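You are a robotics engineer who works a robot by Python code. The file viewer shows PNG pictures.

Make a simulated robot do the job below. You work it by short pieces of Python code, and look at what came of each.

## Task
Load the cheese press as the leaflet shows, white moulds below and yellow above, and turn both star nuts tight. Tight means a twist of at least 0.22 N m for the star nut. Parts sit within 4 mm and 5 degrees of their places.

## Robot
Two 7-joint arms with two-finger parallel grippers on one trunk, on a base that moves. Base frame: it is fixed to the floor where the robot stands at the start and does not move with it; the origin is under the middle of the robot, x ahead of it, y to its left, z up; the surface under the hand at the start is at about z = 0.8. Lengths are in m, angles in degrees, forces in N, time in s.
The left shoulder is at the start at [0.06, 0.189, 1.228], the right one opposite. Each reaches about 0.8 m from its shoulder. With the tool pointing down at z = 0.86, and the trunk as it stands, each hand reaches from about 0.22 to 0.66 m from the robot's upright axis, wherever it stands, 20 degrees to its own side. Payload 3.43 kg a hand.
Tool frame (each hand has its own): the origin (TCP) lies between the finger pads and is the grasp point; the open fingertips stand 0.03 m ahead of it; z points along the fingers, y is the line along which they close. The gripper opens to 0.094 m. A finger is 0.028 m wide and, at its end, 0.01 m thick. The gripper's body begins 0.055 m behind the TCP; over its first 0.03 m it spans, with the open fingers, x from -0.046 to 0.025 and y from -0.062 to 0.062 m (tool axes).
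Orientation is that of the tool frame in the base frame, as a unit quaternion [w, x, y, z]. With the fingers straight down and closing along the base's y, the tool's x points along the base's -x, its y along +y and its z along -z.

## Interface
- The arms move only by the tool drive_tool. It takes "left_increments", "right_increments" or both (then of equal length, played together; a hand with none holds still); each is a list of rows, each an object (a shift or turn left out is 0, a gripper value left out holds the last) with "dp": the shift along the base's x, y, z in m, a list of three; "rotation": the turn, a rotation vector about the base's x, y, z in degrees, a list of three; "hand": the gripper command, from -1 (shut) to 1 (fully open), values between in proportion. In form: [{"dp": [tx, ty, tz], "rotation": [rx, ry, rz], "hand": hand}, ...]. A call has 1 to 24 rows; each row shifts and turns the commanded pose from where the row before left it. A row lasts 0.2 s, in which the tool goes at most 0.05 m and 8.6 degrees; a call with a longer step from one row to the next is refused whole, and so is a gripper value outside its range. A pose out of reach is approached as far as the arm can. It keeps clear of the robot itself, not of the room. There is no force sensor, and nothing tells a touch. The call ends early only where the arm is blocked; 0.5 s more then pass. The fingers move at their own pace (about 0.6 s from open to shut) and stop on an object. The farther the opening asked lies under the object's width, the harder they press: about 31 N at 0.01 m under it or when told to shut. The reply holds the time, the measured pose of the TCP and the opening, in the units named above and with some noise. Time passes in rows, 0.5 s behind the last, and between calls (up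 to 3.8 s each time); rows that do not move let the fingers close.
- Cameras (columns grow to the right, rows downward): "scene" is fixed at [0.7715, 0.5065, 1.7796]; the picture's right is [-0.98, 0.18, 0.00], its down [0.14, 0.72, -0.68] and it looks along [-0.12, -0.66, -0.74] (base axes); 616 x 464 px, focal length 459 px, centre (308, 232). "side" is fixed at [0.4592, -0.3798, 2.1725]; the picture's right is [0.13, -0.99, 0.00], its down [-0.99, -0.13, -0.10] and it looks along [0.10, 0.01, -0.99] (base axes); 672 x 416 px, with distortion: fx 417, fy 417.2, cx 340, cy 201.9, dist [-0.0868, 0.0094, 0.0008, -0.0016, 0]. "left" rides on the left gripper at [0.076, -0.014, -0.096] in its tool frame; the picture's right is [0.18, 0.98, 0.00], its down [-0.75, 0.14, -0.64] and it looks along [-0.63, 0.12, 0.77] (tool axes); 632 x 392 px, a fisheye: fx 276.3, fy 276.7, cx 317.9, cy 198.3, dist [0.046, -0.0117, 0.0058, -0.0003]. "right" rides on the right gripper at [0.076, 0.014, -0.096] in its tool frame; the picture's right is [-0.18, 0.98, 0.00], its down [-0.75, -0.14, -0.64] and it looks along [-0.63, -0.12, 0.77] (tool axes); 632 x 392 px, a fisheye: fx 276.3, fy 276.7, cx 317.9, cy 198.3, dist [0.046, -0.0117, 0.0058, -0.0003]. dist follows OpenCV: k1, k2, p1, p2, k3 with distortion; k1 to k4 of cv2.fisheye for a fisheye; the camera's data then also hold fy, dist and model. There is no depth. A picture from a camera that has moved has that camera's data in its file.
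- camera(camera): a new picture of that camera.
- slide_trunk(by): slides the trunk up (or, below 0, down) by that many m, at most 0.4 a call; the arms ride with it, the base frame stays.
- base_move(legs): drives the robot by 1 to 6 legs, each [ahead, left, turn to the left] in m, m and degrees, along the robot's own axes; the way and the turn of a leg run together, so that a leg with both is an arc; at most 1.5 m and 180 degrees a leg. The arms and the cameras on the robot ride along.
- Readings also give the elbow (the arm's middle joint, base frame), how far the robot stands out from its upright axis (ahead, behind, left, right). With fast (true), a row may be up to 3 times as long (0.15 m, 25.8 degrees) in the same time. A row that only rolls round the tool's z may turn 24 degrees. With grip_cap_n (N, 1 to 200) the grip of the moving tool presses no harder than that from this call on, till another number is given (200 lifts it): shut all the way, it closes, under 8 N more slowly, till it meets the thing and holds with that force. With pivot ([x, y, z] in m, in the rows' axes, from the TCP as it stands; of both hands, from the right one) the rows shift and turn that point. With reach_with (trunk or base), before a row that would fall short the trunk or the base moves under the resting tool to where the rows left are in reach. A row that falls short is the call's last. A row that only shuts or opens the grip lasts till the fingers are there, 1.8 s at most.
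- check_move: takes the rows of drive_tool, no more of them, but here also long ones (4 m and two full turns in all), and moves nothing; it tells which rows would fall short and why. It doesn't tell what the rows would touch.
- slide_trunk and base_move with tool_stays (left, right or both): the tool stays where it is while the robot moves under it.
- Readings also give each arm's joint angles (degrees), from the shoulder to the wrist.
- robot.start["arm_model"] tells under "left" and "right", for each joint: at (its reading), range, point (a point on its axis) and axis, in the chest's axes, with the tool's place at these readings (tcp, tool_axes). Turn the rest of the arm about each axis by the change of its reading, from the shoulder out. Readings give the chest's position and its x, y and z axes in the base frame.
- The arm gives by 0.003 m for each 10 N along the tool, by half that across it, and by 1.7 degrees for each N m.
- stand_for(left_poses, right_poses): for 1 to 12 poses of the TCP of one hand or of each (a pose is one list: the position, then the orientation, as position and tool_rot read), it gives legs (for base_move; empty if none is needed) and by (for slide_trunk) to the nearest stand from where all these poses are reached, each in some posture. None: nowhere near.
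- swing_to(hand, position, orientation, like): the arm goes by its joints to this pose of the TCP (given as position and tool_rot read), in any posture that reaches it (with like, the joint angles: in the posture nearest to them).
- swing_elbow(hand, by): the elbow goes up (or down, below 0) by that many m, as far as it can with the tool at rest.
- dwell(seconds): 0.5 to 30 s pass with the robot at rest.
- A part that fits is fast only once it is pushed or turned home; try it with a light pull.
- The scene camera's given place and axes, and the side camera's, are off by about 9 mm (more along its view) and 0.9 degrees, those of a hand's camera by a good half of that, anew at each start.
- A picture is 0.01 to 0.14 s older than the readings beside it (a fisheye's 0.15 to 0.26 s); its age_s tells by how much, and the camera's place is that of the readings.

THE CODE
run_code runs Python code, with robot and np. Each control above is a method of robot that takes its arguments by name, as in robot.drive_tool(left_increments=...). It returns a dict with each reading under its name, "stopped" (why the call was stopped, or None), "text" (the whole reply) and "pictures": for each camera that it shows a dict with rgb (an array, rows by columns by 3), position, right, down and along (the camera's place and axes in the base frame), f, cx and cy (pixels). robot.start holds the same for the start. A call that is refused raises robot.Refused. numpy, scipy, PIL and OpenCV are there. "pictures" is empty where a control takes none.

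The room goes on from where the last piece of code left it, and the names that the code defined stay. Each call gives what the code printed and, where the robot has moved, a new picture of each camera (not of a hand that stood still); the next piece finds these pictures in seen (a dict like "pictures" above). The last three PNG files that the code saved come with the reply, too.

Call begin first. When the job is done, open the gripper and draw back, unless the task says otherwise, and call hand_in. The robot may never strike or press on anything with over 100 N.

Request:
begin()

```text
The code runs in /workdir/runs/start0.
time_s: 0.0
left_position: [0.3327, 0.1054, 1.0784]
left_tool_rot: [0.0, 0.001, 1.0, 0.0]
left_gripper_width: 0.0937
left_joint angles: [-16.8, 7.5, 21.7, 123.0, 0.1, 27.6, 16.7]
left_elbow: [0.1825, 0.1512, 1.505]
right_position: [0.2386, -0.499, 0.9814]
right_tool_rot: [0.0, -0.001, 1.0, 0.0]
right_gripper_width: 0.0941
right_joint angles: [60.1, 27.6, 29.3, 101.6, 0.0, 21.5, -60.1]
right_elbow: [0.1737, -0.3836, 1.4248]
trunk travel left (down, up): [-0.8, 0.19]
robot x, y, heading: [-0.0019, -0.0027, 0.0]
stands out: [0.384, 0.23, 0.269, 0.562]
chest position: [-0.0006, -0.0002, 1.2275]
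chest axes: [[1.0, 0.0, -0.0008], [0.0, 1.0, 0.0012], [0.0008, -0.0012, 1.0]]
at 0 s; pictures: scene, right, left, side
```

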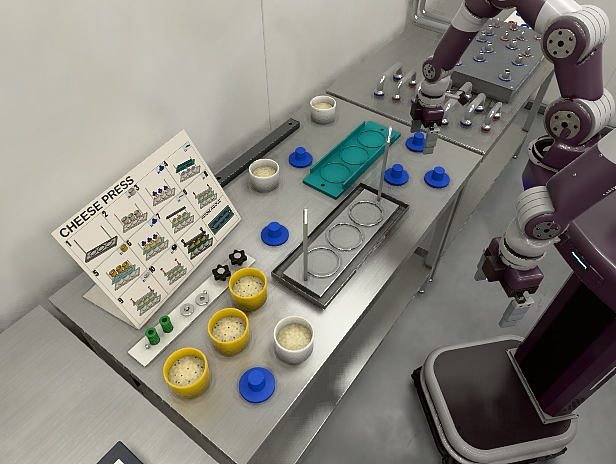

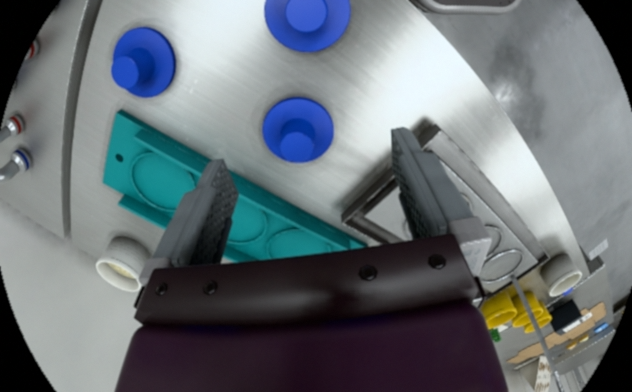

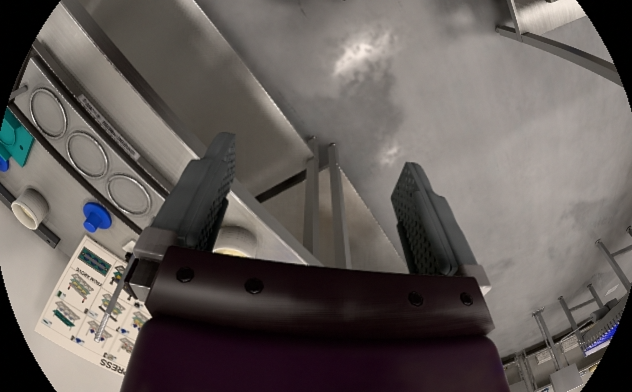

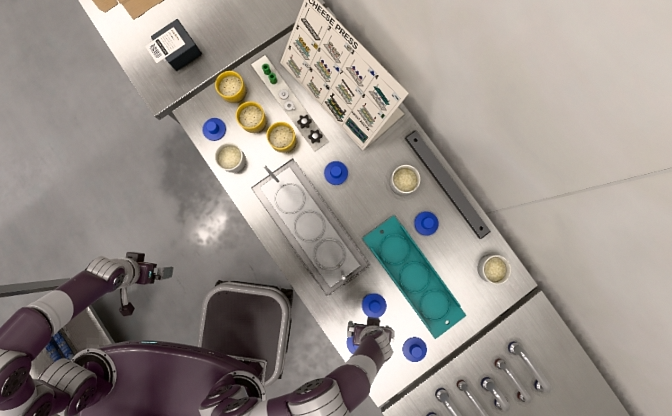

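```python
import cv2, json
from PIL import Image
S=robot.start
print(S.keys())
for k,v in S.items():
    if k not in('pictures',): print(k, v)
for k,p in S['pictures'].items():
    print(k,{a:(b if a!='rgb' else b.shape) for a,b in p.items()})
def crop(p,box,sc,name):
    im=Image.fromarray(p['rgb'] if isinstance(p,dict) else p).crop(box)
    im=im.resize((int(im.width*sc),int(im.height*sc)),Image.BICUBIC); im.save(name)
crop(S['pictures']['scene'],(40,120,260,340),5,'a.png')
crop(S['pictures']['side'],(180,0,540,400),3,'b.png')
crop(S['pictures']['scene'],(110,80,470,420),3,'c.png')
```

```text
dict_keys(['stopped', 'text', 'time_s', 'left_position', 'left_tool_rot', 'left_gripper_width', 'left_joint angles', 'left_elbow', 'right_position', 'right_tool_rot', 'right_gripper_width', 'right_joint angles', 'right_elbow', 'trunk travel left (down, up)', 'robot x, y, heading', 'stands out', 'chest position', 'chest axes', 'pictures', 'arm_model'])
stopped None
text time_s: 0.0
left_position: [0.3327, 0.1054, 1.0784]
left_tool_rot: [0.0, 0.001, 1.0, 0.0]
left_gripper_width: 0.0937
left_joint angles: [-16.8, 7.5, 21.7, 123.0, 0.1, 27.6, 16.7]
left_elbow: [0.1825, 0.1512, 1.505]
right_position: [0.2386, -0.499, 0.9814]
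right_tool_rot: [0.0, -0.001, 1.0, 0.0]
right_gripper_width: 0.0941
right_joint angles: [60.1, 27.6, 29.3, 101.6, 0.0, 21.5, -60.1]
right_elbow: [0.1737, -0.3836, 1.4248]
trunk travel left (down, up): [-0.8, 0.19]
robot x, y, heading: [-0.0019, -0.0027, 0.0]
stands out: [0.384, 0.23, 0.269, 0.562]
chest position: [-0.0006, -0.0002, 1.2275]
chest axes: [[1.0, 0.0, -0.0008], [0.0, 1.0, 0.0012], [0.0008, -0.0012, 1.0]]
time_s 0.0
left_position [0.3327, 0.1054, 1.0784]
left_tool_rot [0.0, 0.001, 1.0, 0.0]
left_gripper_width 0.0937
left_joint angles [-16.8, 7.5, 21.7, 123.0, 0.1, 27.6, 16.7]
left_elbow [0.1825, 0.1512, 1.505]
right_position [0.2386, -0.499, 0.9814]
right_tool_rot [0.0, -0.001, 1.0, 0.0]
right_gripper_width 0.0941
right_joint angles [60.1, 27.6, 29.3, 101.6, 0.0, 21.5, -60.1]
right_elbow [0.1737, -0.3836, 1.4248]
trunk travel left (down, up) [-0.8, 0.19]
robot x, y, heading [-0.0019, -0.0027, 0.0]
stands out [0.384, 0.23, 0.269, 0.562]
chest position [-0.0006, -0.0002, 1.2275]
chest axes [[1.0, 0.0, -0.0008], [0.0, 1.0, 0.0012], [0.0008, -0.0012, 1.0]]
arm_model {'left': {'at': [-16.84, 7.53, 21.73, 123.05, 0.12, 27.63, 16.71], 'range': [[-129.0, 129.0], [-18.0, 155.0], [-26.0, 95.0], [2.0, 147.0], [-164.0, 164.0], [-115.0, 55.0], [-172.0, 172.0]], 'point': [[0.0591, 0.1902, -0.0998], [0.059, 0.1903, 0.0002], [0.0788, 0.1845, 0.1576], [0.1819, 0.1534, 0.2793], [0.2498, 0.1328, 0.2189], [0.3318, 0.1078, 0.0561], [0.3319, 0.1076, -0.0139]], 'axis': [[-0.0008, 0.0012, 1.0], [0.2896, 0.9571, -0.0009], [0.2896, 0.9571, -0.0009], [0.2896, 0.9571, -0.0009], [-0.4456, 0.1357, 0.8849], [0.2878, 0.9577, -0.0019], [-0.0017, 0.0025, 1.0]], 'slides': [False, False, False, False, False, False, False], 'tcp': [0.3321, 0.1073, -0.1489], 'tool_axes': [[-1.0, 0.0002, -0.0017],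 [0.0002, 1.0, -0.0025], [0.0017, -0.0025, -1.0]]}, 'right': {'at': [60.14, 27.62, 29.28, 101.56, -0.03, 21.52, -60.12], 'range': [[-129.0, 129.0], [-18.0, 155.0], [-26.0, 95.0], [2.0, 147.0], [-164.0, 164.0], [-115.0, 55.0], [-172.0, 172.0]], 'point': [[0.0591, -0.1875, -0.0993], [0.059, -0.1873, 0.0007], [0.0955, -0.251, 0.1415], [0.1711, -0.3827, 0.1993], [0.2031, -0.4383, 0.1316], [0.2368, -0.4971, -0.0393], [0.2369, -0.4972, -0.1093]], 'axis': [[0.0008, -0.0012, -1.0], [0.8672, 0.4979, 0.0001], [0.8672, 0.4979, 0.0001], [0.8672, 0.4979, 0.0001], [0.1836, -0.3195, -0.9296], [0.867, 0.4983, -0.0001], [0.0008, -0.0016, -1.0]], 'slides': [False, False, False, False, False, False, False], 'tcp': [0.237, -0.4974, -0.2443], 'tool_axes': [[-1.0, -0.0001, -0.0008], [-0.0001, 1.0, -0.0016], [0.0008, -0.0016, -1.0]]}}
scene {'position': array([0.7715, 0.5065, 1.7796]), 'right': array([-0.983 ,  0.1838,  0.    ]), 'down': array([ 0.1355,  0.725 , -0.6753]), 'along': array([-0.1241, -0.6638, -0.7376]), 'f': 459.0, 'cx': 308.0, 'cy': 232.0, 'age_s': 0.072, 'rgb': (464, 616, 3)}
right {'position': array([ 0.1613, -0.4852,  1.0778]), 'right': array([0.1832, 0.983 , 0.0012]), 'down': array([ 0.754 , -0.1413,  0.6414]), 'along': array([ 0.6307, -0.1166, -0.7672]), 'f': 276.3, 'cx': 317.9, 'cy': 198.3, 'fy': 276.7, 'dist': array([ 0.046 , -0.0117,  0.0058, -0.0003]), 'model': 'fisheye', 'age_s': 0.232, 'rgb': (392, 632, 3)}
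left {'position': array([0.2593, 0.0896, 1.1751]), 'right': array([-1.828e-01,  9.832e-01,  9.000e-04]), 'down': array([0.7538, 0.1395, 0.6422]), 'along': array([ 0.6312,  0.118 , -0.7666]), 'f': 276.3, 'cx': 317.9, 'cy': 198.3, 'fy': 276.7, 'dist': array([ 0.046 , -0.0117,  0.0058, -0.0003]), 'model': 'fisheye', 'age_s': 0.16, 'rgb': (392, 632, 3)}
side {'position': array([ 0.4592, -0.3798,  2.1725]), 'right': array([ 0.1333, -0.9911,  0.    ]), 'down': array([-0.9861, -0.1327, -0.0996]), 'along': array([ 0.0987,  0.0133, -0.995 ]), 'f': 417.0, 'cx': 340.0, 'cy': 201.9, 'fy': 417.2, 'dist': array([-0.0868,  0.0094,  0.0008, -0.0016,  0.    ]), 'model': 'radial', 'age_s': 0.069, 'rgb': (416, 672, 3)}
at 0 s; pictures: a.png, b.png, c.png
```

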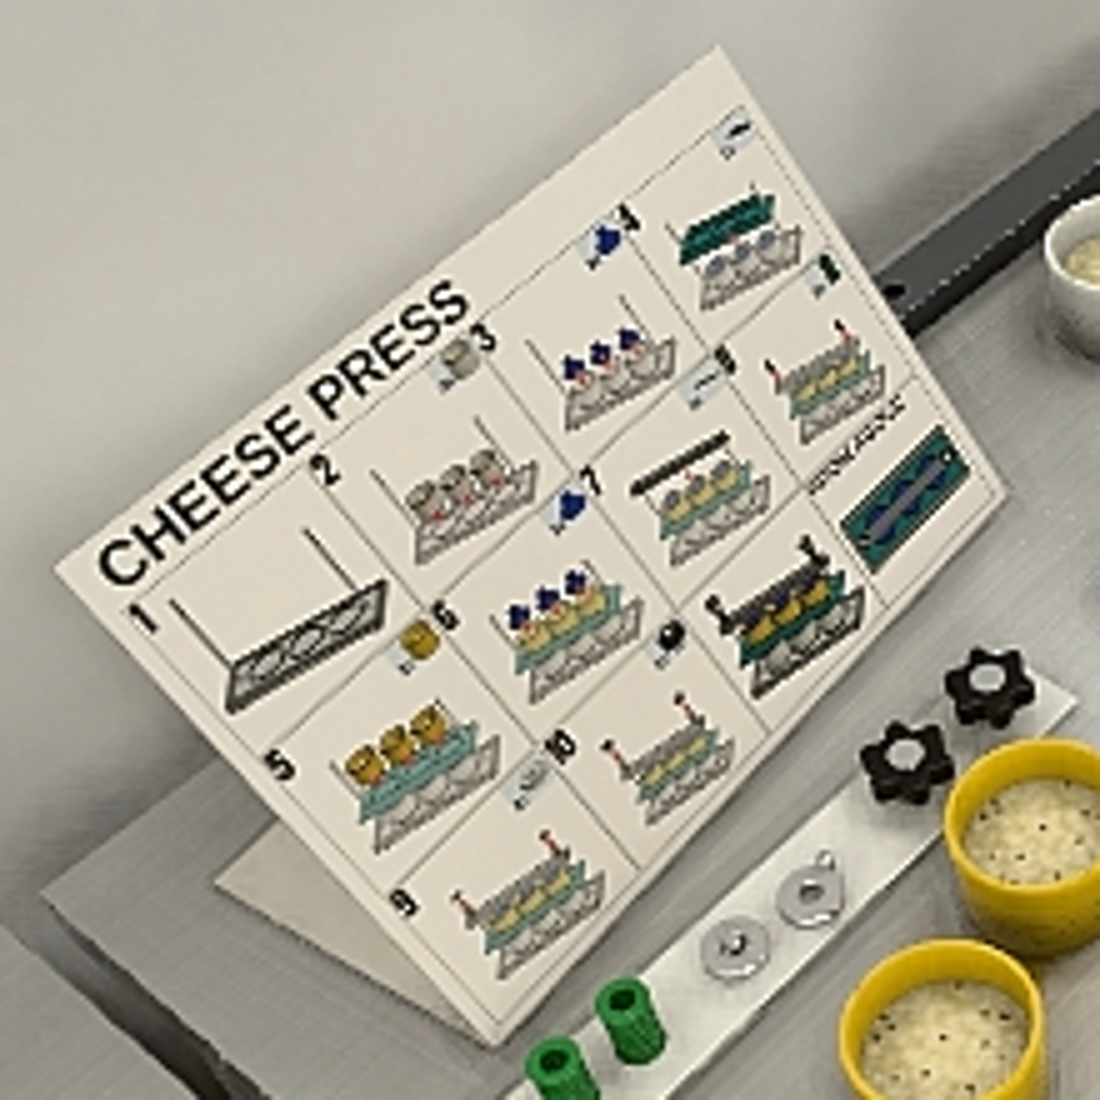

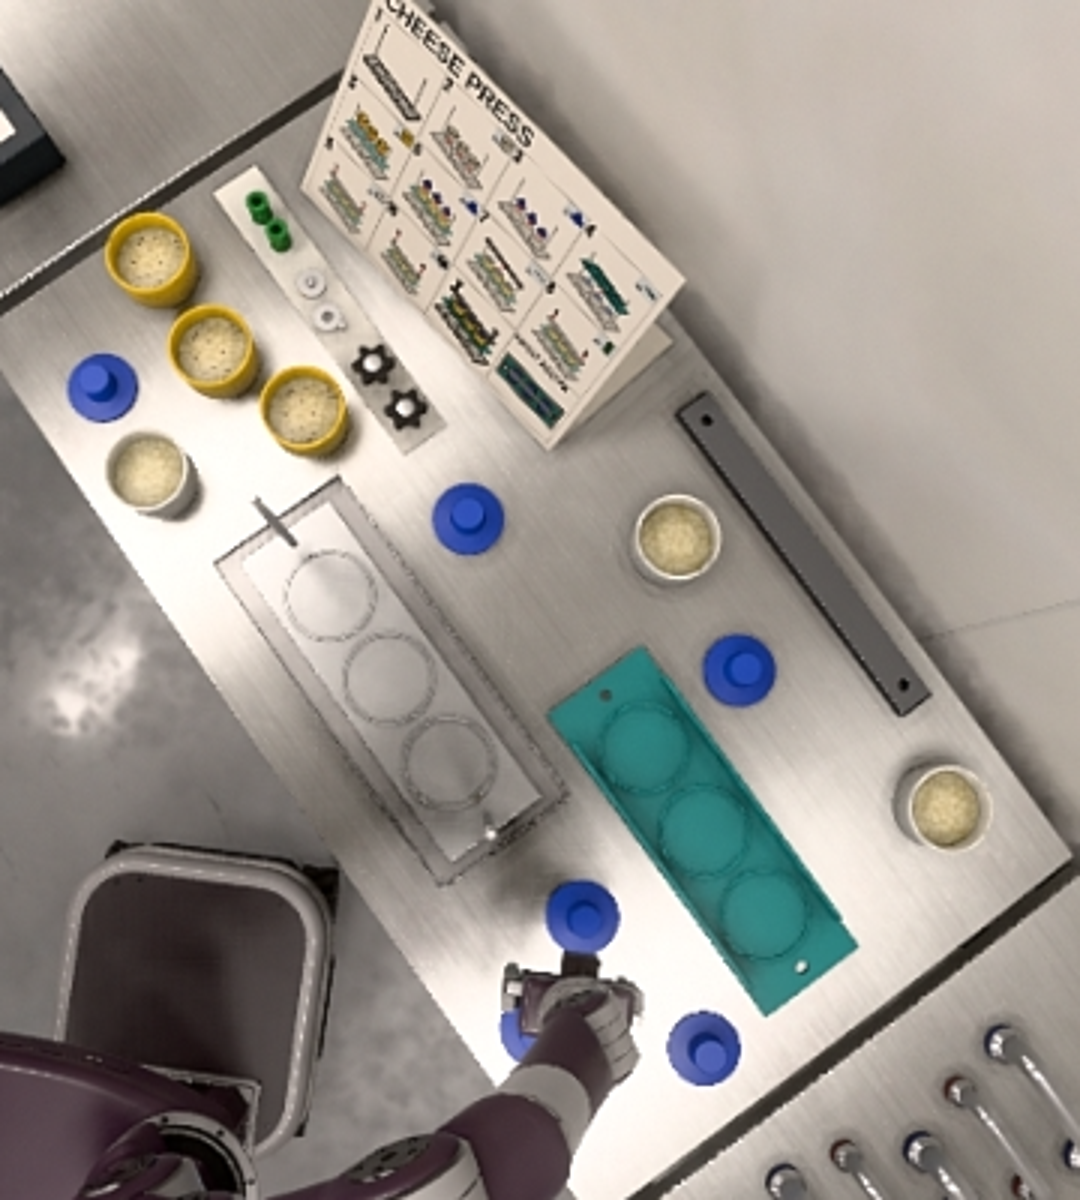

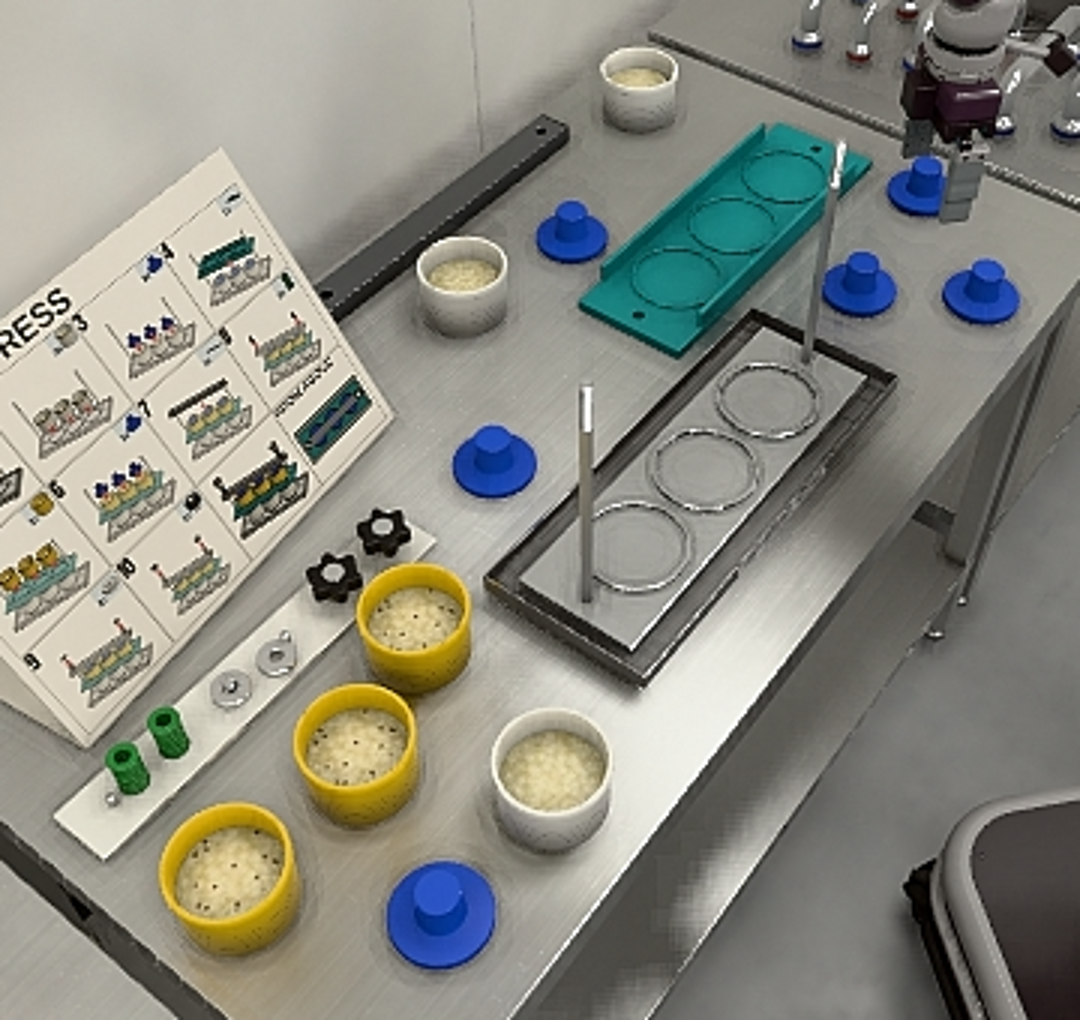

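```python
lib=r'''
import numpy as np, cv2, time
from PIL import Image, ImageDraw
from scipy.spatial.transform import Rotation as Rot
from scipy.optimize import least_squares
np.set_printoptions(precision=4,suppress=True,linewidth=160)
def camR(p): return np.array([p['right'],p['down'],p['along']],float)
def Kof(p): return np.array([[p['f'],0,p['cx']],[0,p.get('fy',p['f']),p['cy']],[0,0,1.]])
def proj(p,X):
    X=np.atleast_2d(np.array(X,float)); c=(X-p['position'])@camR(p).T
    K=Kof(p); m=p.get('model')
    if m=='fisheye':
        r=np.hypot(c[:,0],c[:,1]); th=np.arctan2(r,c[:,2]); k=p['dist']
        td=th*(1+k[0]*th**2+k[1]*th**4+k[2]*th**6+k[3]*th**8)
        x=c[:,0]/np.maximum(r,1e-12)*td; y=c[:,1]/np.maximum(r,1e-12)*td
    else:
        x=c[:,0]/c[:,2]; y=c[:,1]/c[:,2]
        if m=='radial':
            k1,k2,p1,p2,k3=p['dist']; r2=x*x+y*y; f=1+k1*r2+k2*r2**2+k3*r2**3
            x,y=x*f+2*p1*x*y+p2*(r2+2*x*x), y*f+p1*(r2+2*y*y)+2*p2*x*y
    return np.stack([K[0,0]*x+K[0,2],K[1,1]*y+K[1,2]],1)
def rays(p,uv):
    uv=np.atleast_2d(np.array(uv,float)); K=Kof(p); m=p.get('model')
    x=(uv[:,0]-K[0,2])/K[0,0]; y=(uv[:,1]-K[1,2])/K[1,1]
    if m=='fisheye':
        td=np.hypot(x,y); th=td.copy(); k=p['dist']
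        for i in range(12):
            f=th*(1+k[0]*th**2+k[1]*th**4+k[2]*th**6+k[3]*th**8)-td
            th-=f/(1+3*k[0]*th**2+5*k[1]*th**4+7*k[2]*th**6+9*k[3]*th**8)
        s=np.sin(th)/np.maximum(td,1e-12); d=np.stack([x*s,y*s,np.cos(th)],1)
    else:
        if m=='radial':
            u=cv2.undistortPointsIter(uv.reshape(-1,1,2),K,np.array(p['dist']),None,None,(3,50,1e-10)).reshape(-1,2); x,y=u[:,0],u[:,1]
        d=np.stack([x,y,np.ones_like(x)],1); d/=np.linalg.norm(d,axis=1)[:,None]
    return d@camR(p)
def onz(p,uv,z):
    d=rays(p,uv); t=(z-p['position'][2])/d[:,2]; r=p['position']+d*t[:,None]
    return r[0] if np.ndim(uv)==1 else r
def tri(obs):
    A=np.zeros((3,3)); b=np.zeros(3)
    for p,uv in obs:
        d=rays(p,uv)[0]; M=np.eye(3)-np.outer(d,d); A+=M; b+=M@p['position']
    X=np.linalg.solve(A,b)
    return X,[float(np.round(np.linalg.norm(proj(p,X)[0]-np.array(uv)),1)) for p,uv in obs]
def crop(p,box,sc,name,grid=0,pts=None):
    im=Image.fromarray(p['rgb'] if isinstance(p,dict) else p).crop(box)
    im=im.resize((int(im.width*sc),int(im.height*sc)),Image.BICUBIC)
    d=ImageDraw.Draw(im)
    if grid:
        for x in range(-(-box[0]//grid)*grid,box[2],grid):
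            X=(x-box[0]+.5)*sc; d.line([X,0,X,8],fill=(255,0,0)); d.text((X+2,8),str(x),fill=(255,0,0))
        for y in range(-(-box[1]//grid)*grid,box[3],grid):
            Y=(y-box[1]+.5)*sc; d.line([0,Y,8,Y],fill=(255,0,0)); d.text((9,Y-4),str(y),fill=(255,0,0))
    if pts is not None:
        for u,v in pts:
            X=(u-box[0]+.5)*sc; Y=(v-box[1]+.5)*sc; d.ellipse([X-1.2,Y-1.2,X+1.2,Y+1.2],fill=(255,0,255))
    if name: im.save(name)
    return im
'''
open('lib.py','w').write(lib); exec(lib)
sc=S['pictures']['scene']; sd=S['pictures']['side']
def c_(x,y): return (110+x/3-.5,80+y/3-.5)
def b_(x,y): return (180+x/3-.5,y/3-.5)
P={
'rodA_top':(c_(586,387),b_(257,499)),
'rodA_bot':(c_(587,600),b_(295,545)),
'rodB_top':(c_(841,145),b_(490,832)),
'ring1':(c_(635,546),b_(330,595)),
'ring2':(c_(703,469),b_(389,678)),
'ring3':(c_(768,400),b_(449,762)),
'tray1':(c_(486,578),b_(338,477)),
'tray2':(c_(641,680),b_(215,565)),
'tray3':(c_(897,378),b_(444,885)),
'tray4':(c_(754,311),b_(568,795)),
'tealh1':(c_(639,315),b_(605,695)),
'tealh2':(c_(816,149),b_(801,967)),
'barh1':(c_(325,295),b_(707,420)),
'barh2':(c_(541,130),b_(903,685)),
'W1':(c_(552,760),b_(148,472)),
'W2':(c_(462,264),b_(678,537)),
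'W3':(c_(639,67),b_(947,808)),
'Y1':(c_(229,862),b_(148,255)),
'Y2':(c_(356,739),b_(212,347)),
'Y3':(c_(414,611),b_(304,407)),
'F1':(c_(438,882),b_(96,381)),
'F2':(c_(492,437),b_(467,513)),
'F3':(c_(571,210),b_(744,668)),
'F4':(c_(862,263),b_(584,917)),
'F5':(c_(928,166),b_(709,1054)),
'G1':(c_(122,753),b_(257,200)),
'G2':(c_(164,717),b_(277,227)),
'Wa1':(c_(231,688),b_(311,283)),
'Wa2':(c_(276,656),b_(328,318)),
'N1':(c_(334,573),b_(373,364)),
'N2':(c_(384,528),b_(405,408)),
'tabcorner':(c_(649,36),b_(1073,859)),
}
T0={}
for k,(a,b) in P.items():
    X,e=tri([(sc,a),(sd,b)]); T0[k]=X; print(k,X,e)
print(onz(sd,[b_(0,360),b_(500,1090),b_(1073,859),b_(660,1190),b_(0,315),b_(330,90)],0.8))
```

```text
rodA_top [ 0.6426 -0.1627  1.1057] [5.0, 4.0]
rodA_bot [ 0.641  -0.1607  0.8605] [5.1, 4.0]
rodB_top [ 0.3857 -0.401   1.1115] [3.5, 3.4]
ring1 [ 0.592  -0.2061  0.8651] [4.7, 3.8]
ring2 [ 0.5142 -0.2804  0.8661] [4.7, 4.0]
ring3 [ 0.4351 -0.3542  0.8662] [4.1, 3.6]
tray1 [ 0.7197 -0.1955  0.8641] [5.3, 4.2]
tray2 [ 0.6107 -0.079   0.8554] [6.1, 4.5]
tray3 [ 0.3065 -0.3657  0.8616] [3.2, 2.9]
tray4 [ 0.4161 -0.4806  0.8638] [3.2, 3.1]
tealh1 [ 0.5261 -0.507   0.8528] [3.7, 3.5]
tealh2 [ 0.2707 -0.7457  0.8563] [2.9, 3.2]
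barh1 [ 0.8333 -0.5778  0.866 ] [4.1, 3.8]
barh2 [ 0.5766 -0.8157  0.8716] [3.2, 3.5]
W1 [ 0.6946 -0.001   0.8908] [6.4, 4.5]
W2 [ 0.6954 -0.5565  0.9032] [3.9, 3.7]
W3 [ 0.4547 -0.8604  0.9125] [2.9, 3.4]
Y1 [0.9262 0.0393 0.8968] [6.3, 4.0]
Y2 [ 0.8353 -0.0449  0.8909] [5.6, 3.9]
Y3 [ 0.7826 -0.1523  0.8918] [5.0, 3.8]
F1 [0.7865 0.0739 0.8837] [6.9, 4.4]
F2 [ 0.6953 -0.3374  0.8827] [4.6, 4.0]
F3 [ 0.5713 -0.6429  0.8877] [3.6, 3.7]
F4 [ 0.2965 -0.5115  0.8828] [3.2, 3.1]
F5 [ 0.1757 -0.6548  0.8848] [2.7, 2.9]
G1 [ 1.0042 -0.065   0.8901] [5.7, 3.8]
G2 [ 0.9759 -0.0913  0.8892] [5.1, 3.5]
Wa1 [ 0.9316 -0.1313  0.8549] [5.4, 3.9]
Wa2 [ 0.8955 -0.1559  0.8538] [5.6, 4.0]
N1 [ 0.8436 -0.2151  0.875 ] [5.1, 3.9]
N2 [ 0.7997 -0.256   0.875 ] [4.7, 3.7]
tabcorner [ 0.4118 -1.0244  0.8533] [1.2, 1.4]
[[ 0.8035  0.2214  0.8   ]
 [ 0.0817 -0.451   0.8   ]
 [ 0.4054 -1.0487  0.8   ]
 [-0.0023 -0.636   0.8   ]
 [ 0.8561  0.2314  0.8   ]
 [ 1.1746 -0.105   0.8   ]]
at 0 s; pictures: none, as the robot has not moved
```

```python
crop(sc,(300,120,616,464),3,'a.png',20)
crop(sd,(0,200,420,416),3,'b.png',20)
crop(S['pictures']['left'],(0,0,632,392),2,'c.png',40)
def qdown(yaw):  # yaw=0: tool y along +y
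    R=Rot.from_euler('z',yaw,degrees=True)*Rot.from_quat([0,1,0,0]); q=R.as_quat(); return [q[3],q[0],q[1],q[2]]
print(robot.stand_for(right_poses=[[0.705,-0.697,0.86]+qdown(-47+90)]))
print(robot.stand_for(right_poses=[[0.51,-0.28,0.86]+qdown(-47)]))
```

```text
{'stopped': None, 'text': 'legs: None\nby: None', 'legs': None, 'by': None, 'pictures': {}}
{'stopped': None, 'text': 'legs: []\nby: -0.1', 'legs': [], 'by': -0.1, 'pictures': {}}
at 0 s; pictures: scene, side, a.png, b.png, c.png
```

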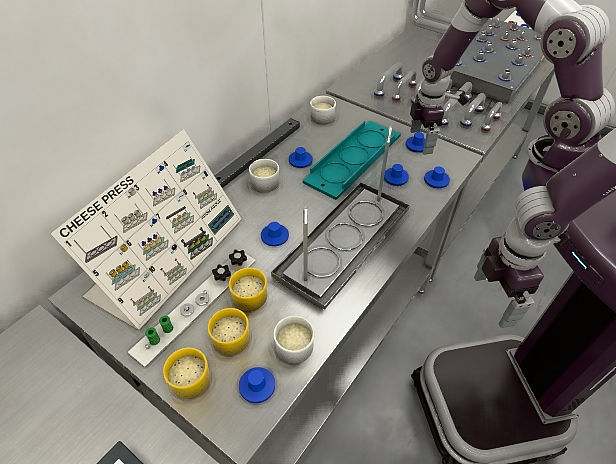

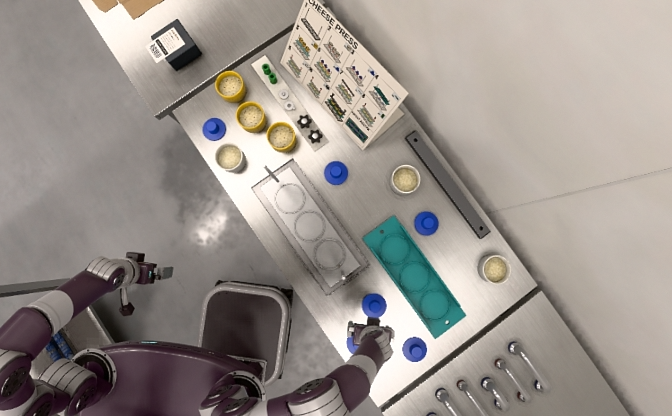

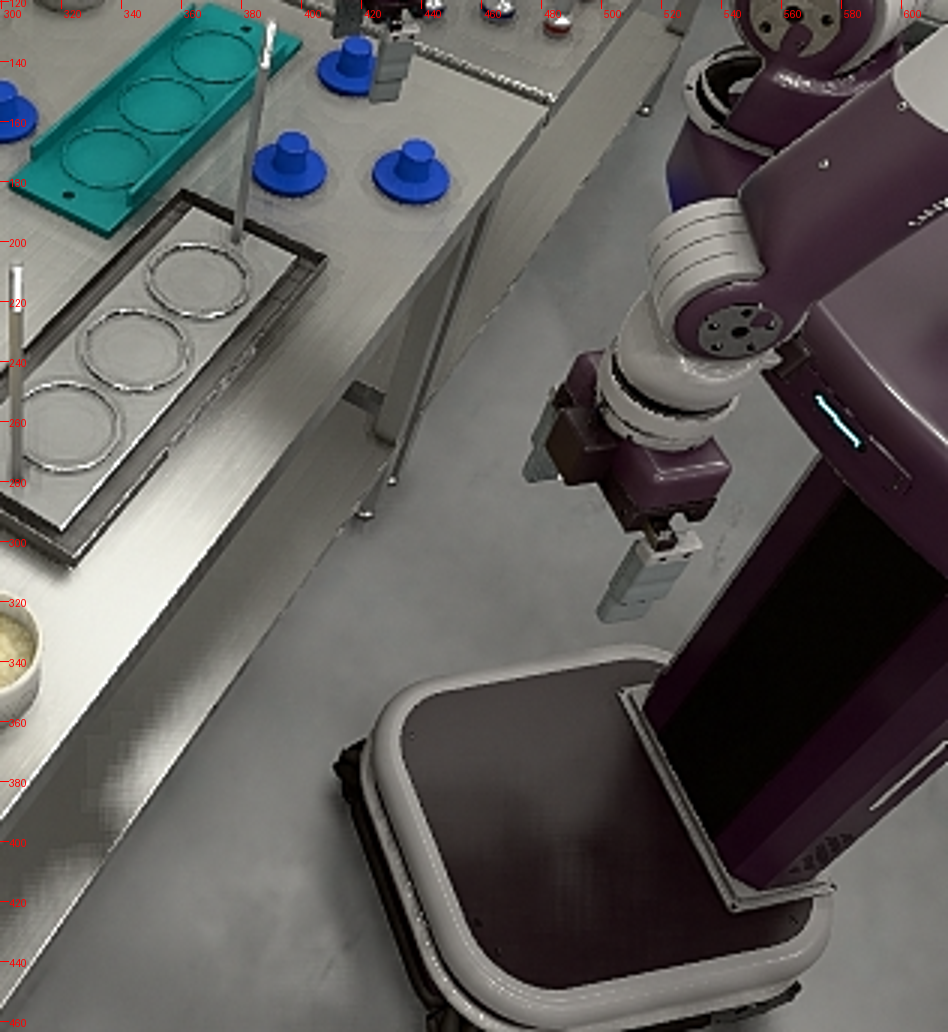

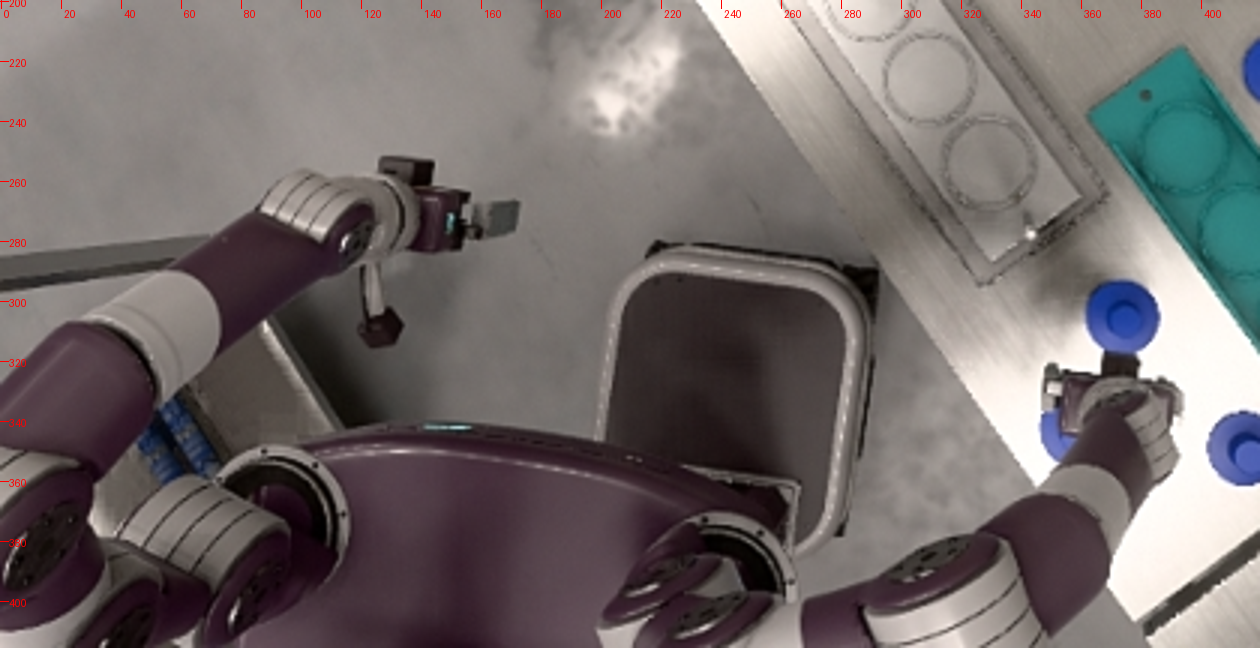

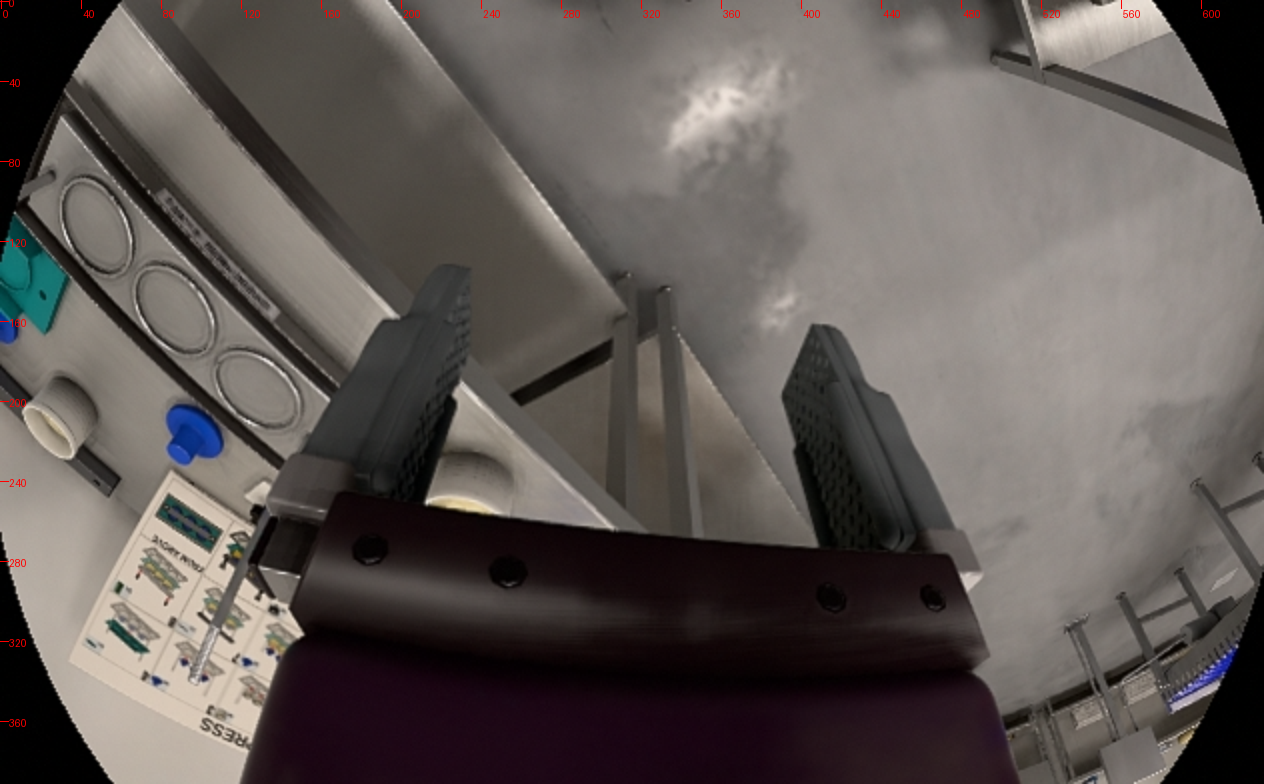

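```python
L0=S['pictures']['left']; R0=S['pictures']['right']
print(tri([(sc,(412,373)),(sd,(291.5,289.5))]))
print(tri([(sc,(443,459)),(sd,(217,280))]))
print(tri([(sc,(566,448)),(sd,(205,370))]))
for z in (0.05,0.15,0.25):
    print(z,onz(sd,[(291.5,289.5),(217,280),(281,378)],z))
n=np.array([0.68,-0.733,0]); 
# leg foot at the right end, shelf edge
print('foot',onz(sc,(421.5,291),0.0), onz(sc,(421.5,291),0.0)@n)
print('footL',onz(L0,(312,137),0.0), onz(L0,(312,137),0.0)@n)
for z in (0.1,0.15,0.2,0.25,0.3):
    a=onz(sc,[(300,452),(428,268)],z); b=onz(L0,[(194,0),(310,155)],z); print(z,a@n,b@n)
for z in (0.8,0.82,0.84,0.86):
    a=onz(sc,[(300,393),(484,154)],z); b=onz(L0,[(70,0),(200,158)],z); c=onz(sd,[(232,200),(345,362)],z); print(z,a@n,b@n,c@n)
```

```text
(array([ 0.2245, -0.1835,  0.1354]), [4.5, 3.5])
(array([0.242 , 0.1514, 0.2276]), [9.6, 6.4])
(array([-0.2106,  0.1718,  0.1309]), [8.0, 5.3])
0.05 [[ 0.1986 -0.1688  0.05  ]
 [ 0.1929  0.213   0.05  ]
 [-0.2431 -0.1781  0.05  ]]
0.15 [[ 0.2108 -0.1787  0.15  ]
 [ 0.2054  0.1851  0.15  ]
 [-0.21   -0.1876  0.15  ]]
0.25 [[ 0.2231 -0.1887  0.25  ]
 [ 0.218   0.1571  0.25  ]
 [-0.1769 -0.1971  0.25  ]]
foot [ 0.0165 -0.6271  0.    ] 0.47090942347041265
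footL [0.8601 0.1739 0.    ] 0.45739631627251426
0.1 [0.4788 0.4885] [0.4687 0.4852]
0.15 [0.4691 0.4785] [0.4521 0.4678]
0.2 [0.4594 0.4685] [0.4354 0.4504]
0.25 [0.4497 0.4586] [0.4187 0.433 ]
0.3 [0.44   0.4486] [0.4021 0.4155]
0.8 [0.4168 0.4189] [0.3842 0.3975] [0.3801 0.3846]
0.82 [0.4114 0.4135] [0.3697 0.3822] [0.3831 0.3876]
0.84 [0.4061 0.4081] [0.3551 0.3669] [0.3862 0.3906]
0.86 [0.4007 0.4027] [0.3405 0.3516] [0.3893 0.3936]
at 0 s; pictures: none, as the robot has not moved
```

```python
lib2=r'''
ST={}
def upd(r):
    for k,v in r.items():
        if k not in('pictures','text'): ST[k]=v
    return r
def q2R(q): return Rot.from_quat([q[1],q[2],q[3],q[0]])
def R2q(R):
    q=R.as_quat(); return [float(q[3]),float(q[0]),float(q[1]),float(q[2])]
def pose(h): return np.array(ST[h+'_position'],float), q2R(ST[h+'_tool_rot'])
def Rz(a): return Rot.from_euler('z',a,degrees=True)
def Rdown(yaw,tilt=0,roll=0):
    # yaw: direction of tool -x (the way the camera looks); tilt>0: fingers point toward that direction
    return Rz(yaw)*Rot.from_euler('y',-tilt,degrees=True)*Rot.from_euler('x',roll,degrees=True)*Rot.from_quat([0,1,0,0])
def st():
    for h in('left','right'):
        print(h,ST[h+'_position'],ST[h+'_tool_rot'],ST[h+'_gripper_width'],ST[h+'_joint angles'],'elb',ST[h+'_elbow'])
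    print('base',ST['robot x, y, heading'],'chest',ST['chest position'],'t',ST['time_s'],'stopped',ST['stopped'])
'''
open('lib2.py','w').write(lib2); exec(lib2)
for i in range(3):
    r=upd(robot.dwell(seconds=0.5)); st()
r=robot.camera(camera='right'); print(r['text']); print(r.keys())
r=upd(robot.slide_trunk(by=0.15)); st()
r=upd(robot.base_move(legs=[[0,0,-47]])); st(); print(r['text'])
```

```text
left [0.3328, 0.1054, 1.0789] [0.0, 0.001, 1.0, 0.001] 0.0937 [-16.9, 7.5, 21.7, 123.0, 0.0, 27.8, 16.8] elb [0.1825, 0.1512, 1.505]
right [0.2387, -0.4989, 0.9813] [-0.001, -0.001, 1.0, 0.001] 0.0941 [60.1, 27.7, 29.3, 101.5, -0.1, 21.6, -60.1] elb [0.1737, -0.3836, 1.4248]
base [-0.0019, -0.0027, 0.0] chest [-0.0006, -0.0002, 1.2275] t 0.5 stopped None
left [0.3328, 0.1055, 1.0789] [0.0, 0.001, 1.0, 0.001] 0.0937 [-16.8, 7.5, 21.7, 123.0, 0.0, 27.8, 16.8] elb [0.1825, 0.1512, 1.505]
right [0.2386, -0.4988, 0.9813] [-0.001, -0.001, 1.0, 0.001] 0.0941 [60.1, 27.7, 29.3, 101.5, -0.1, 21.6, -60.1] elb [0.1737, -0.3836, 1.4248]
base [-0.0019, -0.0027, 0.0] chest [-0.0006, -0.0002, 1.2275] t 1.0 stopped None
left [0.3328, 0.1055, 1.0789] [0.0, 0.001, 1.0, 0.001] 0.0937 [-16.8, 7.5, 21.7, 123.0, 0.0, 27.8, 16.8] elb [0.1825, 0.1512, 1.505]
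right [0.2386, -0.4988, 0.9813] [-0.001, -0.001, 1.0, 0.001] 0.0941 [60.1, 27.7, 29.3, 101.5, -0.1, 21.6, -60.1] elb [0.1737, -0.3836, 1.4248]
base [-0.0019, -0.0027, 0.0] chest [-0.0006, -0.0002, 1.2275] t 1.5 stopped None
taken
dict_keys(['stopped', 'text', 'taken', 'pictures'])
left [0.3344, 0.1035, 1.2274] [-0.001, 0.001, 1.0, 0.001] 0.0937 [-16.9, 7.8, 21.3, 123.1, 0.1, 27.7, 16.9] elb [0.1851, 0.152, 1.6574]
right [0.2399, -0.5011, 1.1313] [-0.001, -0.001, 1.0, 0.001] 0.0941 [60.1, 27.6, 29.3, 101.5, -0.1, 21.7, -60.1] elb [0.1707, -0.3836, 1.5772]
base [-0.0019, -0.0027, 0.0] chest [0.0011, -0.002, 1.3763] t 3.9 stopped None
left [0.3013, -0.1757, 1.2284] [0.0, 0.403, 0.915, 0.001] 0.0937 [-16.8, 7.7, 21.3, 123.2, 0.0, 27.7, 16.8] elb [0.2348, -0.0289, 1.6567]
right [-0.2087, -0.5136, 1.1315] [0.0, 0.402, 0.916, 0.002] 0.0941 [60.1, 27.5, 29.3, 101.5, 0.1, 21.7, -60.2] elb [-0.1674, -0.3879, 1.5762]
base [0.0009, 0.0008, -47.2] chest [-0.0007, -0.0022, 1.3769] t 6.4 stopped None
time_s: 6.4
left_position: [0.3013, -0.1757, 1.2284]
left_tool_rot: [0.0, 0.403, 0.915, 0.001]
left_gripper_width: 0.0937
left_joint angles: [-16.8, 7.7, 21.3, 123.2, 0.0, 27.7, 16.8]
left_elbow: [0.2348, -0.0289, 1.6567]
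right_position: [-0.2087, -0.5136, 1.1315]
right_tool_rot: [0.0, 0.402, 0.916, 0.002]
right_gripper_width: 0.0941
right_joint angles: [60.1, 27.5, 29.3, 101.5, 0.1, 21.7, -60.2]
right_elbow: [-0.1674, -0.3879, 1.5762]
trunk travel left (down, up): [-0.95, 0.04]
robot x, y, heading: [0.0009, 0.0008, -47.2]
stands out: [0.384, 0.243, 0.269, 0.562]
chest position: [-0.0007, -0.0022, 1.3769]
chest axes: [[0.6753, -0.7375, -0.0006], [0.7375, 0.6753, 0.0015], [-0.0007, -0.0015, 1.0]]
at 6 s; pictures: scene, right, left, side
```

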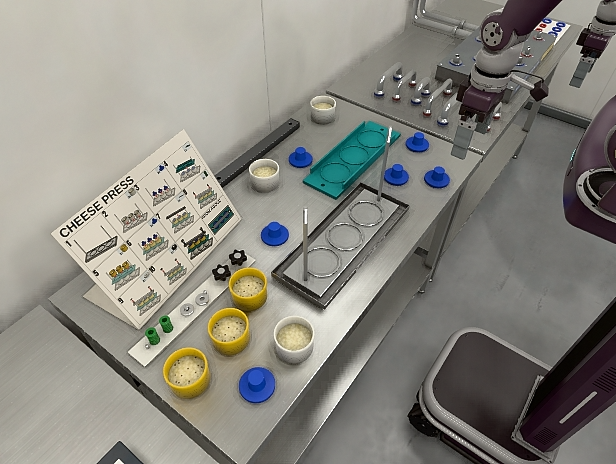

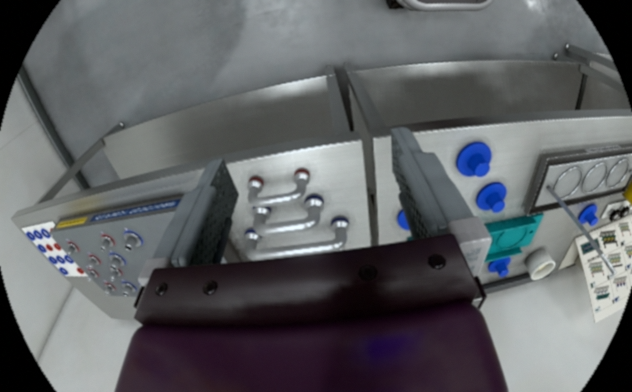

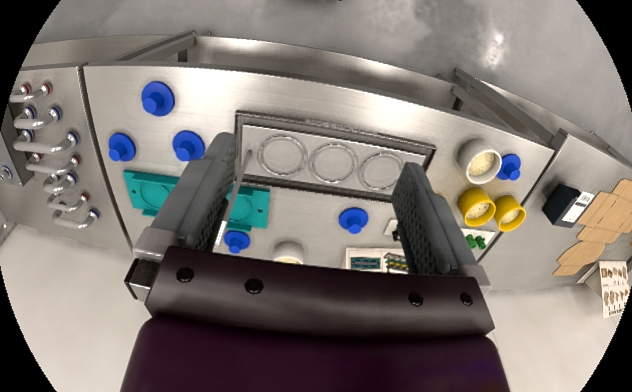

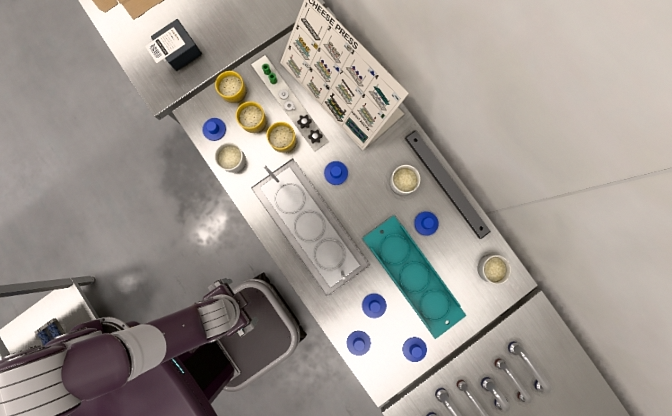

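```python
lib3=r'''
YAW=-47.0
RT=Rz(YAW)   # table frame -> base frame
def toT(X): return RT.inv().apply(np.array(X,float))
def toW(X): return RT.apply(np.array(X,float))
def tp(h):
    p,R=pose(h); return toT(p), RT.inv()*R
def camT(p):
    q=dict(p)
    for k in('position','right','down','along'): q[k]=toT(p[k])
    return q
def ypr(R):
    # inverse of Rdown
    M=R*Rot.from_quat([0,1,0,0]).inv(); a=M.as_euler('ZYX',degrees=True); return np.array([a[0],-a[1],a[2]])
def stt():
    for h in('left','right'):
        p,R=tp(h); print(h,p,np.round(ypr(R),2),'w',ST[h+'_gripper_width'],ST[h+'_joint angles'])
    b=ST['robot x, y, heading']; print('chest',toT(ST['chest position']),'hd',round(b[2]-YAW,2),'t',ST['time_s'],'stopped',ST['stopped'])
def w2h(w): return float(np.clip(w/0.094*2-1,-1,1))
def mkrows(p0,R0,p1,R1,step=0.035,rstep=7.0,n=None,ease=True):
    d=np.array(p1,float)-p0; rv=(R1*R0.inv()).as_rotvec(degrees=True)
    need=max(np.linalg.norm(d)/step,np.linalg.norm(rv)/rstep)
    if n is None:
        n=max(1,int(np.ceil(need)))
        if ease and n>=2: n=int(np.ceil(need+1))
    w=np.ones(n)
    if ease and n>=3: w[0]=w[-1]=0.5
    w/=w.sum()
    return [{'dp':[float(x) for x in toW(d*a)],'rotation':[float(x) for x in toW(rv*a)]} for a in w]
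LAST={}
def play(h,rows,**kw):
    for i in range(0,len(rows),24):
        r=upd(robot.drive_tool(**{h+'_increments':rows[i:i+24]},**kw)); LAST['r']=r
        if r['stopped']: print('STOPPED',r['stopped']); return False
    return True
def pathrows(h,wps,step=0.035,rstep=7.0):
    p,R=tp(h); rows=[]
    for w in wps:
        p1=p if w[0] is None else np.array(w[0],float); R1=R if w[1] is None else w[1]
        rows+=mkrows(p,R,p1,R1,step,rstep); p,R=p1,R1
    return rows,p,R
def chk(h,wps):
    p,R=tp(h); rows=[]
    for w in wps:
        p1=p if w[0] is None else np.array(w[0],float); R1=R if w[1] is None else w[1]
        rows+=mkrows(p,R,p1,R1,n=max(1,min(6,24//len(wps))),ease=False); p,R=p1,R1
    return robot.check_move(**{h+'_increments':rows})
def go(h,p1=None,R1=None,step=0.035,rstep=7.0,fix=0,via=(),**kw):
    rows,p1,R1=pathrows(h,list(via)+[(p1,R1)],step,rstep)
    ok=play(h,rows,**kw)
    for i in range(fix):
        if not ok: break
        p,R=tp(h); e=np.linalg.norm(p-p1); er=np.degrees((R1*R.inv()).magnitude())
        if e<0.0003 and er<0.2: break
        if e>0.01 or er>4: print('far off',e,er); return False
        ok=play(h,mkrows(p,R,p1,R1,n=1),**kw)
    return ok
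def rel(h,d,**kw):
    p,R=tp(h); return go(h,p+np.array(d,float),R,**kw)
def grip(h,w,**kw):
    ok=play(h,[{'hand':w2h(w)}],**kw); return ST[h+'_gripper_width']
def base_to(n,t,hd=0,**kw):
    c=toT(ST['chest position']); ax=ST['chest axes'][0]; h0=np.degrees(np.arctan2(ax[1],ax[0]))-YAW
    d=Rz(-h0).apply([n-c[0],t-c[1],0]); legs=[]
    if np.hypot(d[0],d[1])>0.002: legs.append([float(d[0]),float(d[1]),0])
    if abs(hd-h0)>0.7: legs.append([0,0,float(hd-h0)])
    if legs:
        r=upd(robot.base_move(legs=legs,**kw))
        if r['stopped']: print('STOPPED',r['stopped'])
def trunk_to(z,**kw):
    r=upd(robot.slide_trunk(by=float(z-ST['chest position'][2]),**kw))
    if r['stopped']: print('STOPPED',r['stopped'])
SH={}
def snap(cam,name=None,settle=False):
    if settle: upd(robot.dwell(seconds=0.5))
    p=camT(robot.camera(camera=cam)['pictures'][cam]); p['cam']=cam
    if cam in('left','right'):
        p['tcp'],p['R']=tp(cam); p['w']=ST[cam+'_gripper_width']
    p['ST']=dict(ST)
    if name: SH[name]=p
    return p
AM=robot.start['arm_model']
def fk(h,q,chest=None,axes=None):
    m=AM[h]; R=Rot.identity(); t=np.zeros(3); pts=[]; axs=[]
    for i in range(7):
        P=R.apply(m['point'][i])+t; a=R.apply(m['axis'][i]); a/=np.linalg.norm(a); pts.append(P); axs.append(a)
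        Q=Rot.from_rotvec(a*np.radians(q[i]-m['at'][i])); R=Q*R; t=Q.apply(t-P)+P
    tcp=R.apply(m['tcp'])+t; Rt=R*Rot.from_matrix(np.array(m['tool_axes']).T)
    C=RT.inv()*Rot.from_matrix(np.array(ST['chest axes']).T) if axes is None else axes
    c=toT(ST['chest position']) if chest is None else np.array(chest)
    return C.apply(tcp)+c, C*Rt, C.apply(pts)+c
def ik(h,p,R,q0=None,chest=None,axes=None):
    q0=np.array(ST[h+'_joint angles'] if q0 is None else q0,float); rg=np.array(AM[h]['range'])
    def f(q):
        a,b,_=fk(h,q,chest,axes); return np.r_[(a-p)*1000,(b*R.inv()).as_rotvec(degrees=True)*3,(q-q0)*0.003]
    s=least_squares(f,np.clip(q0,rg[:,0]+1.1,rg[:,1]-1.1),bounds=(rg[:,0]+1,rg[:,1]-1))
    return s.x,np.linalg.norm(s.fun[:6])
'''
open('lib3.py','w').write(lib3); exec(lib3)
stt()
for h in('left','right'):
    a,b,pts=fk(h,ST[h+'_joint angles']); print(a,ypr(b))
for k,v in T0.items(): print(k,toT(v))
print(chk('right',[([0.30,-0.25,1.23],Rdown(0))]))
```

```text
left [0.334  0.1005 1.2284] [-0.54 -0.05  0.1 ] w 0.0937 [-16.8, 7.7, 21.3, 123.2, 0.0, 27.7, 16.8]
right [ 0.2333 -0.5029  1.1315] [-0.39 -0.09  0.21] w 0.0941 [60.1, 27.5, 29.3, 101.5, 0.1, 21.7, -60.2]
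chest [ 0.0011 -0.002   1.3769] hd -0.2 t 6.4 stopped None
[0.3347 0.1027 1.2287] [-0.5086  0.1164 -0.0147]
[ 0.2339 -0.5011  1.1325] [-0.516   0.0422  0.0364]
rodA_top [0.5573 0.359  1.1057]
rodA_bot [0.5547 0.3592 0.8605]
rodB_top [0.5563 0.0086 1.1115]
ring1 [0.5544 0.2924 0.8651]
ring2 [0.5558 0.1848 0.8661]
ring3 [0.5557 0.0766 0.8662]
tray1 [0.6338 0.393  0.8641]
tray2 [0.4743 0.3927 0.8554]
tray3 [ 0.4765 -0.0253  0.8616]
tray4 [ 0.6353 -0.0235  0.8638]
tealh1 [0.7296 0.039  0.8528]
tealh2 [ 0.73   -0.3106  0.8563]
barh1 [0.9909 0.2153 0.866 ]
barh2 [ 0.9898 -0.1346  0.8716]
W1 [0.4744 0.5073 0.8908]
W2 [0.8812 0.1291 0.9032]
W3 [ 0.9394 -0.2543  0.9125]
Y1 [0.6029 0.7042 0.8968]
Y2 [0.6025 0.5802 0.8909]
Y3 [0.6451 0.4685 0.8918]
F1 [0.4823 0.6256 0.8837]
F2 [0.7209 0.2785 0.8827]
F3 [ 0.8598 -0.0206  0.8877]
F4 [ 0.5763 -0.132   0.8828]
F5 [ 0.5987 -0.3181  0.8848]
G1 [0.7324 0.6901 0.8901]
G2 [0.7323 0.6515 0.8892]
Wa1 [0.7314 0.5918 0.8549]
Wa2 [0.7248 0.5486 0.8538]
N1 [0.7327 0.4703 0.875 ]
N2 [0.7326 0.4103 0.875 ]
tabcorner [ 1.03   -0.3974  0.8533]
{'stopped': None, 'text': 'every row is in reach', 'every row is in reach': '', 'pictures': {}}
at 6 s; pictures: scene, side
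```

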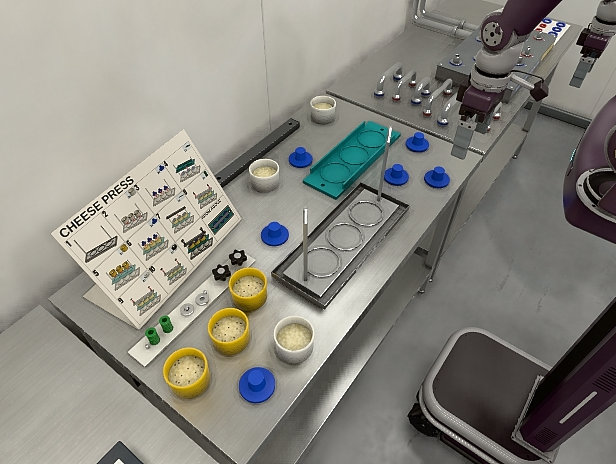

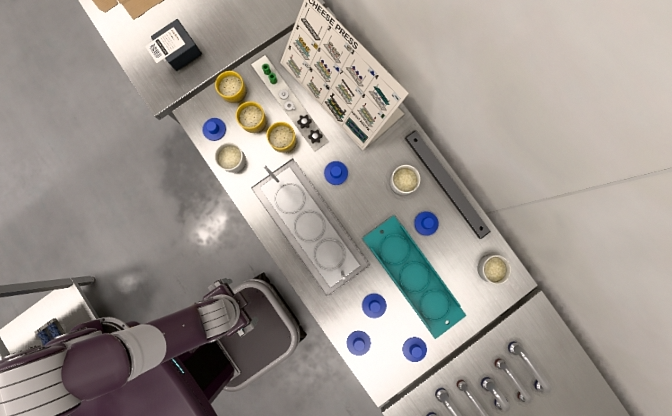

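```python
go('right',[0.30,-0.25,1.23],Rdown(0),fix=1); stt()
go('left',[0.33,0.2,1.23],Rdown(0),fix=1); stt()
base_to(0.10,0.185,0); stt()
print(chk('left',[([0.70,0.52,1.20],Rdown(0,25))])['text'])
```

```text
left [0.3341 0.1022 1.2291] [-0.54 -0.    0.  ] w 0.0937 [-16.9, 7.7, 21.3, 123.2, 0.0, 27.8, 16.9]
right [ 0.2993 -0.2499  1.2306] [ 0.08 -0.09  0.21] w 0.0941 [13.6, -1.3, 27.6, 127.4, 0.2, 26.5, -14.3]
chest [ 0.0022 -0.0009  1.3774] hd -0.2 t 10.3 stopped None
left [0.3295 0.1999 1.2313] [-0.03 -0.05  0.11] w 0.0937 [3.0, 4.5, 22.0, 126.5, -0.2, 27.1, -2.2]
right [ 0.2991 -0.2498  1.2308] [-0.13 -0.2   0.16] w 0.0941 [13.7, -1.4, 27.6, 127.5, 0.2, 26.5, -14.3]
chest [ 0.002  -0.0006  1.3774] hd -0.2 t 12.8 stopped None
left [0.4301 0.3898 1.2301] [-0.18 -0.26  0.01] w 0.0937 [3.0, 4.5, 22.0, 126.5, -0.2, 27.1, -2.3]
right [ 0.3975 -0.0613  1.23  ] [-0.13 -0.3   0.12] w 0.0941 [13.7, -1.4, 27.6, 127.5, 0.2, 26.4, -14.4]
chest [0.0999 0.1895 1.3779] hd -0.6 t 15.0 stopped None
every row is in reach
at 15 s; pictures: scene, right, left, side
```

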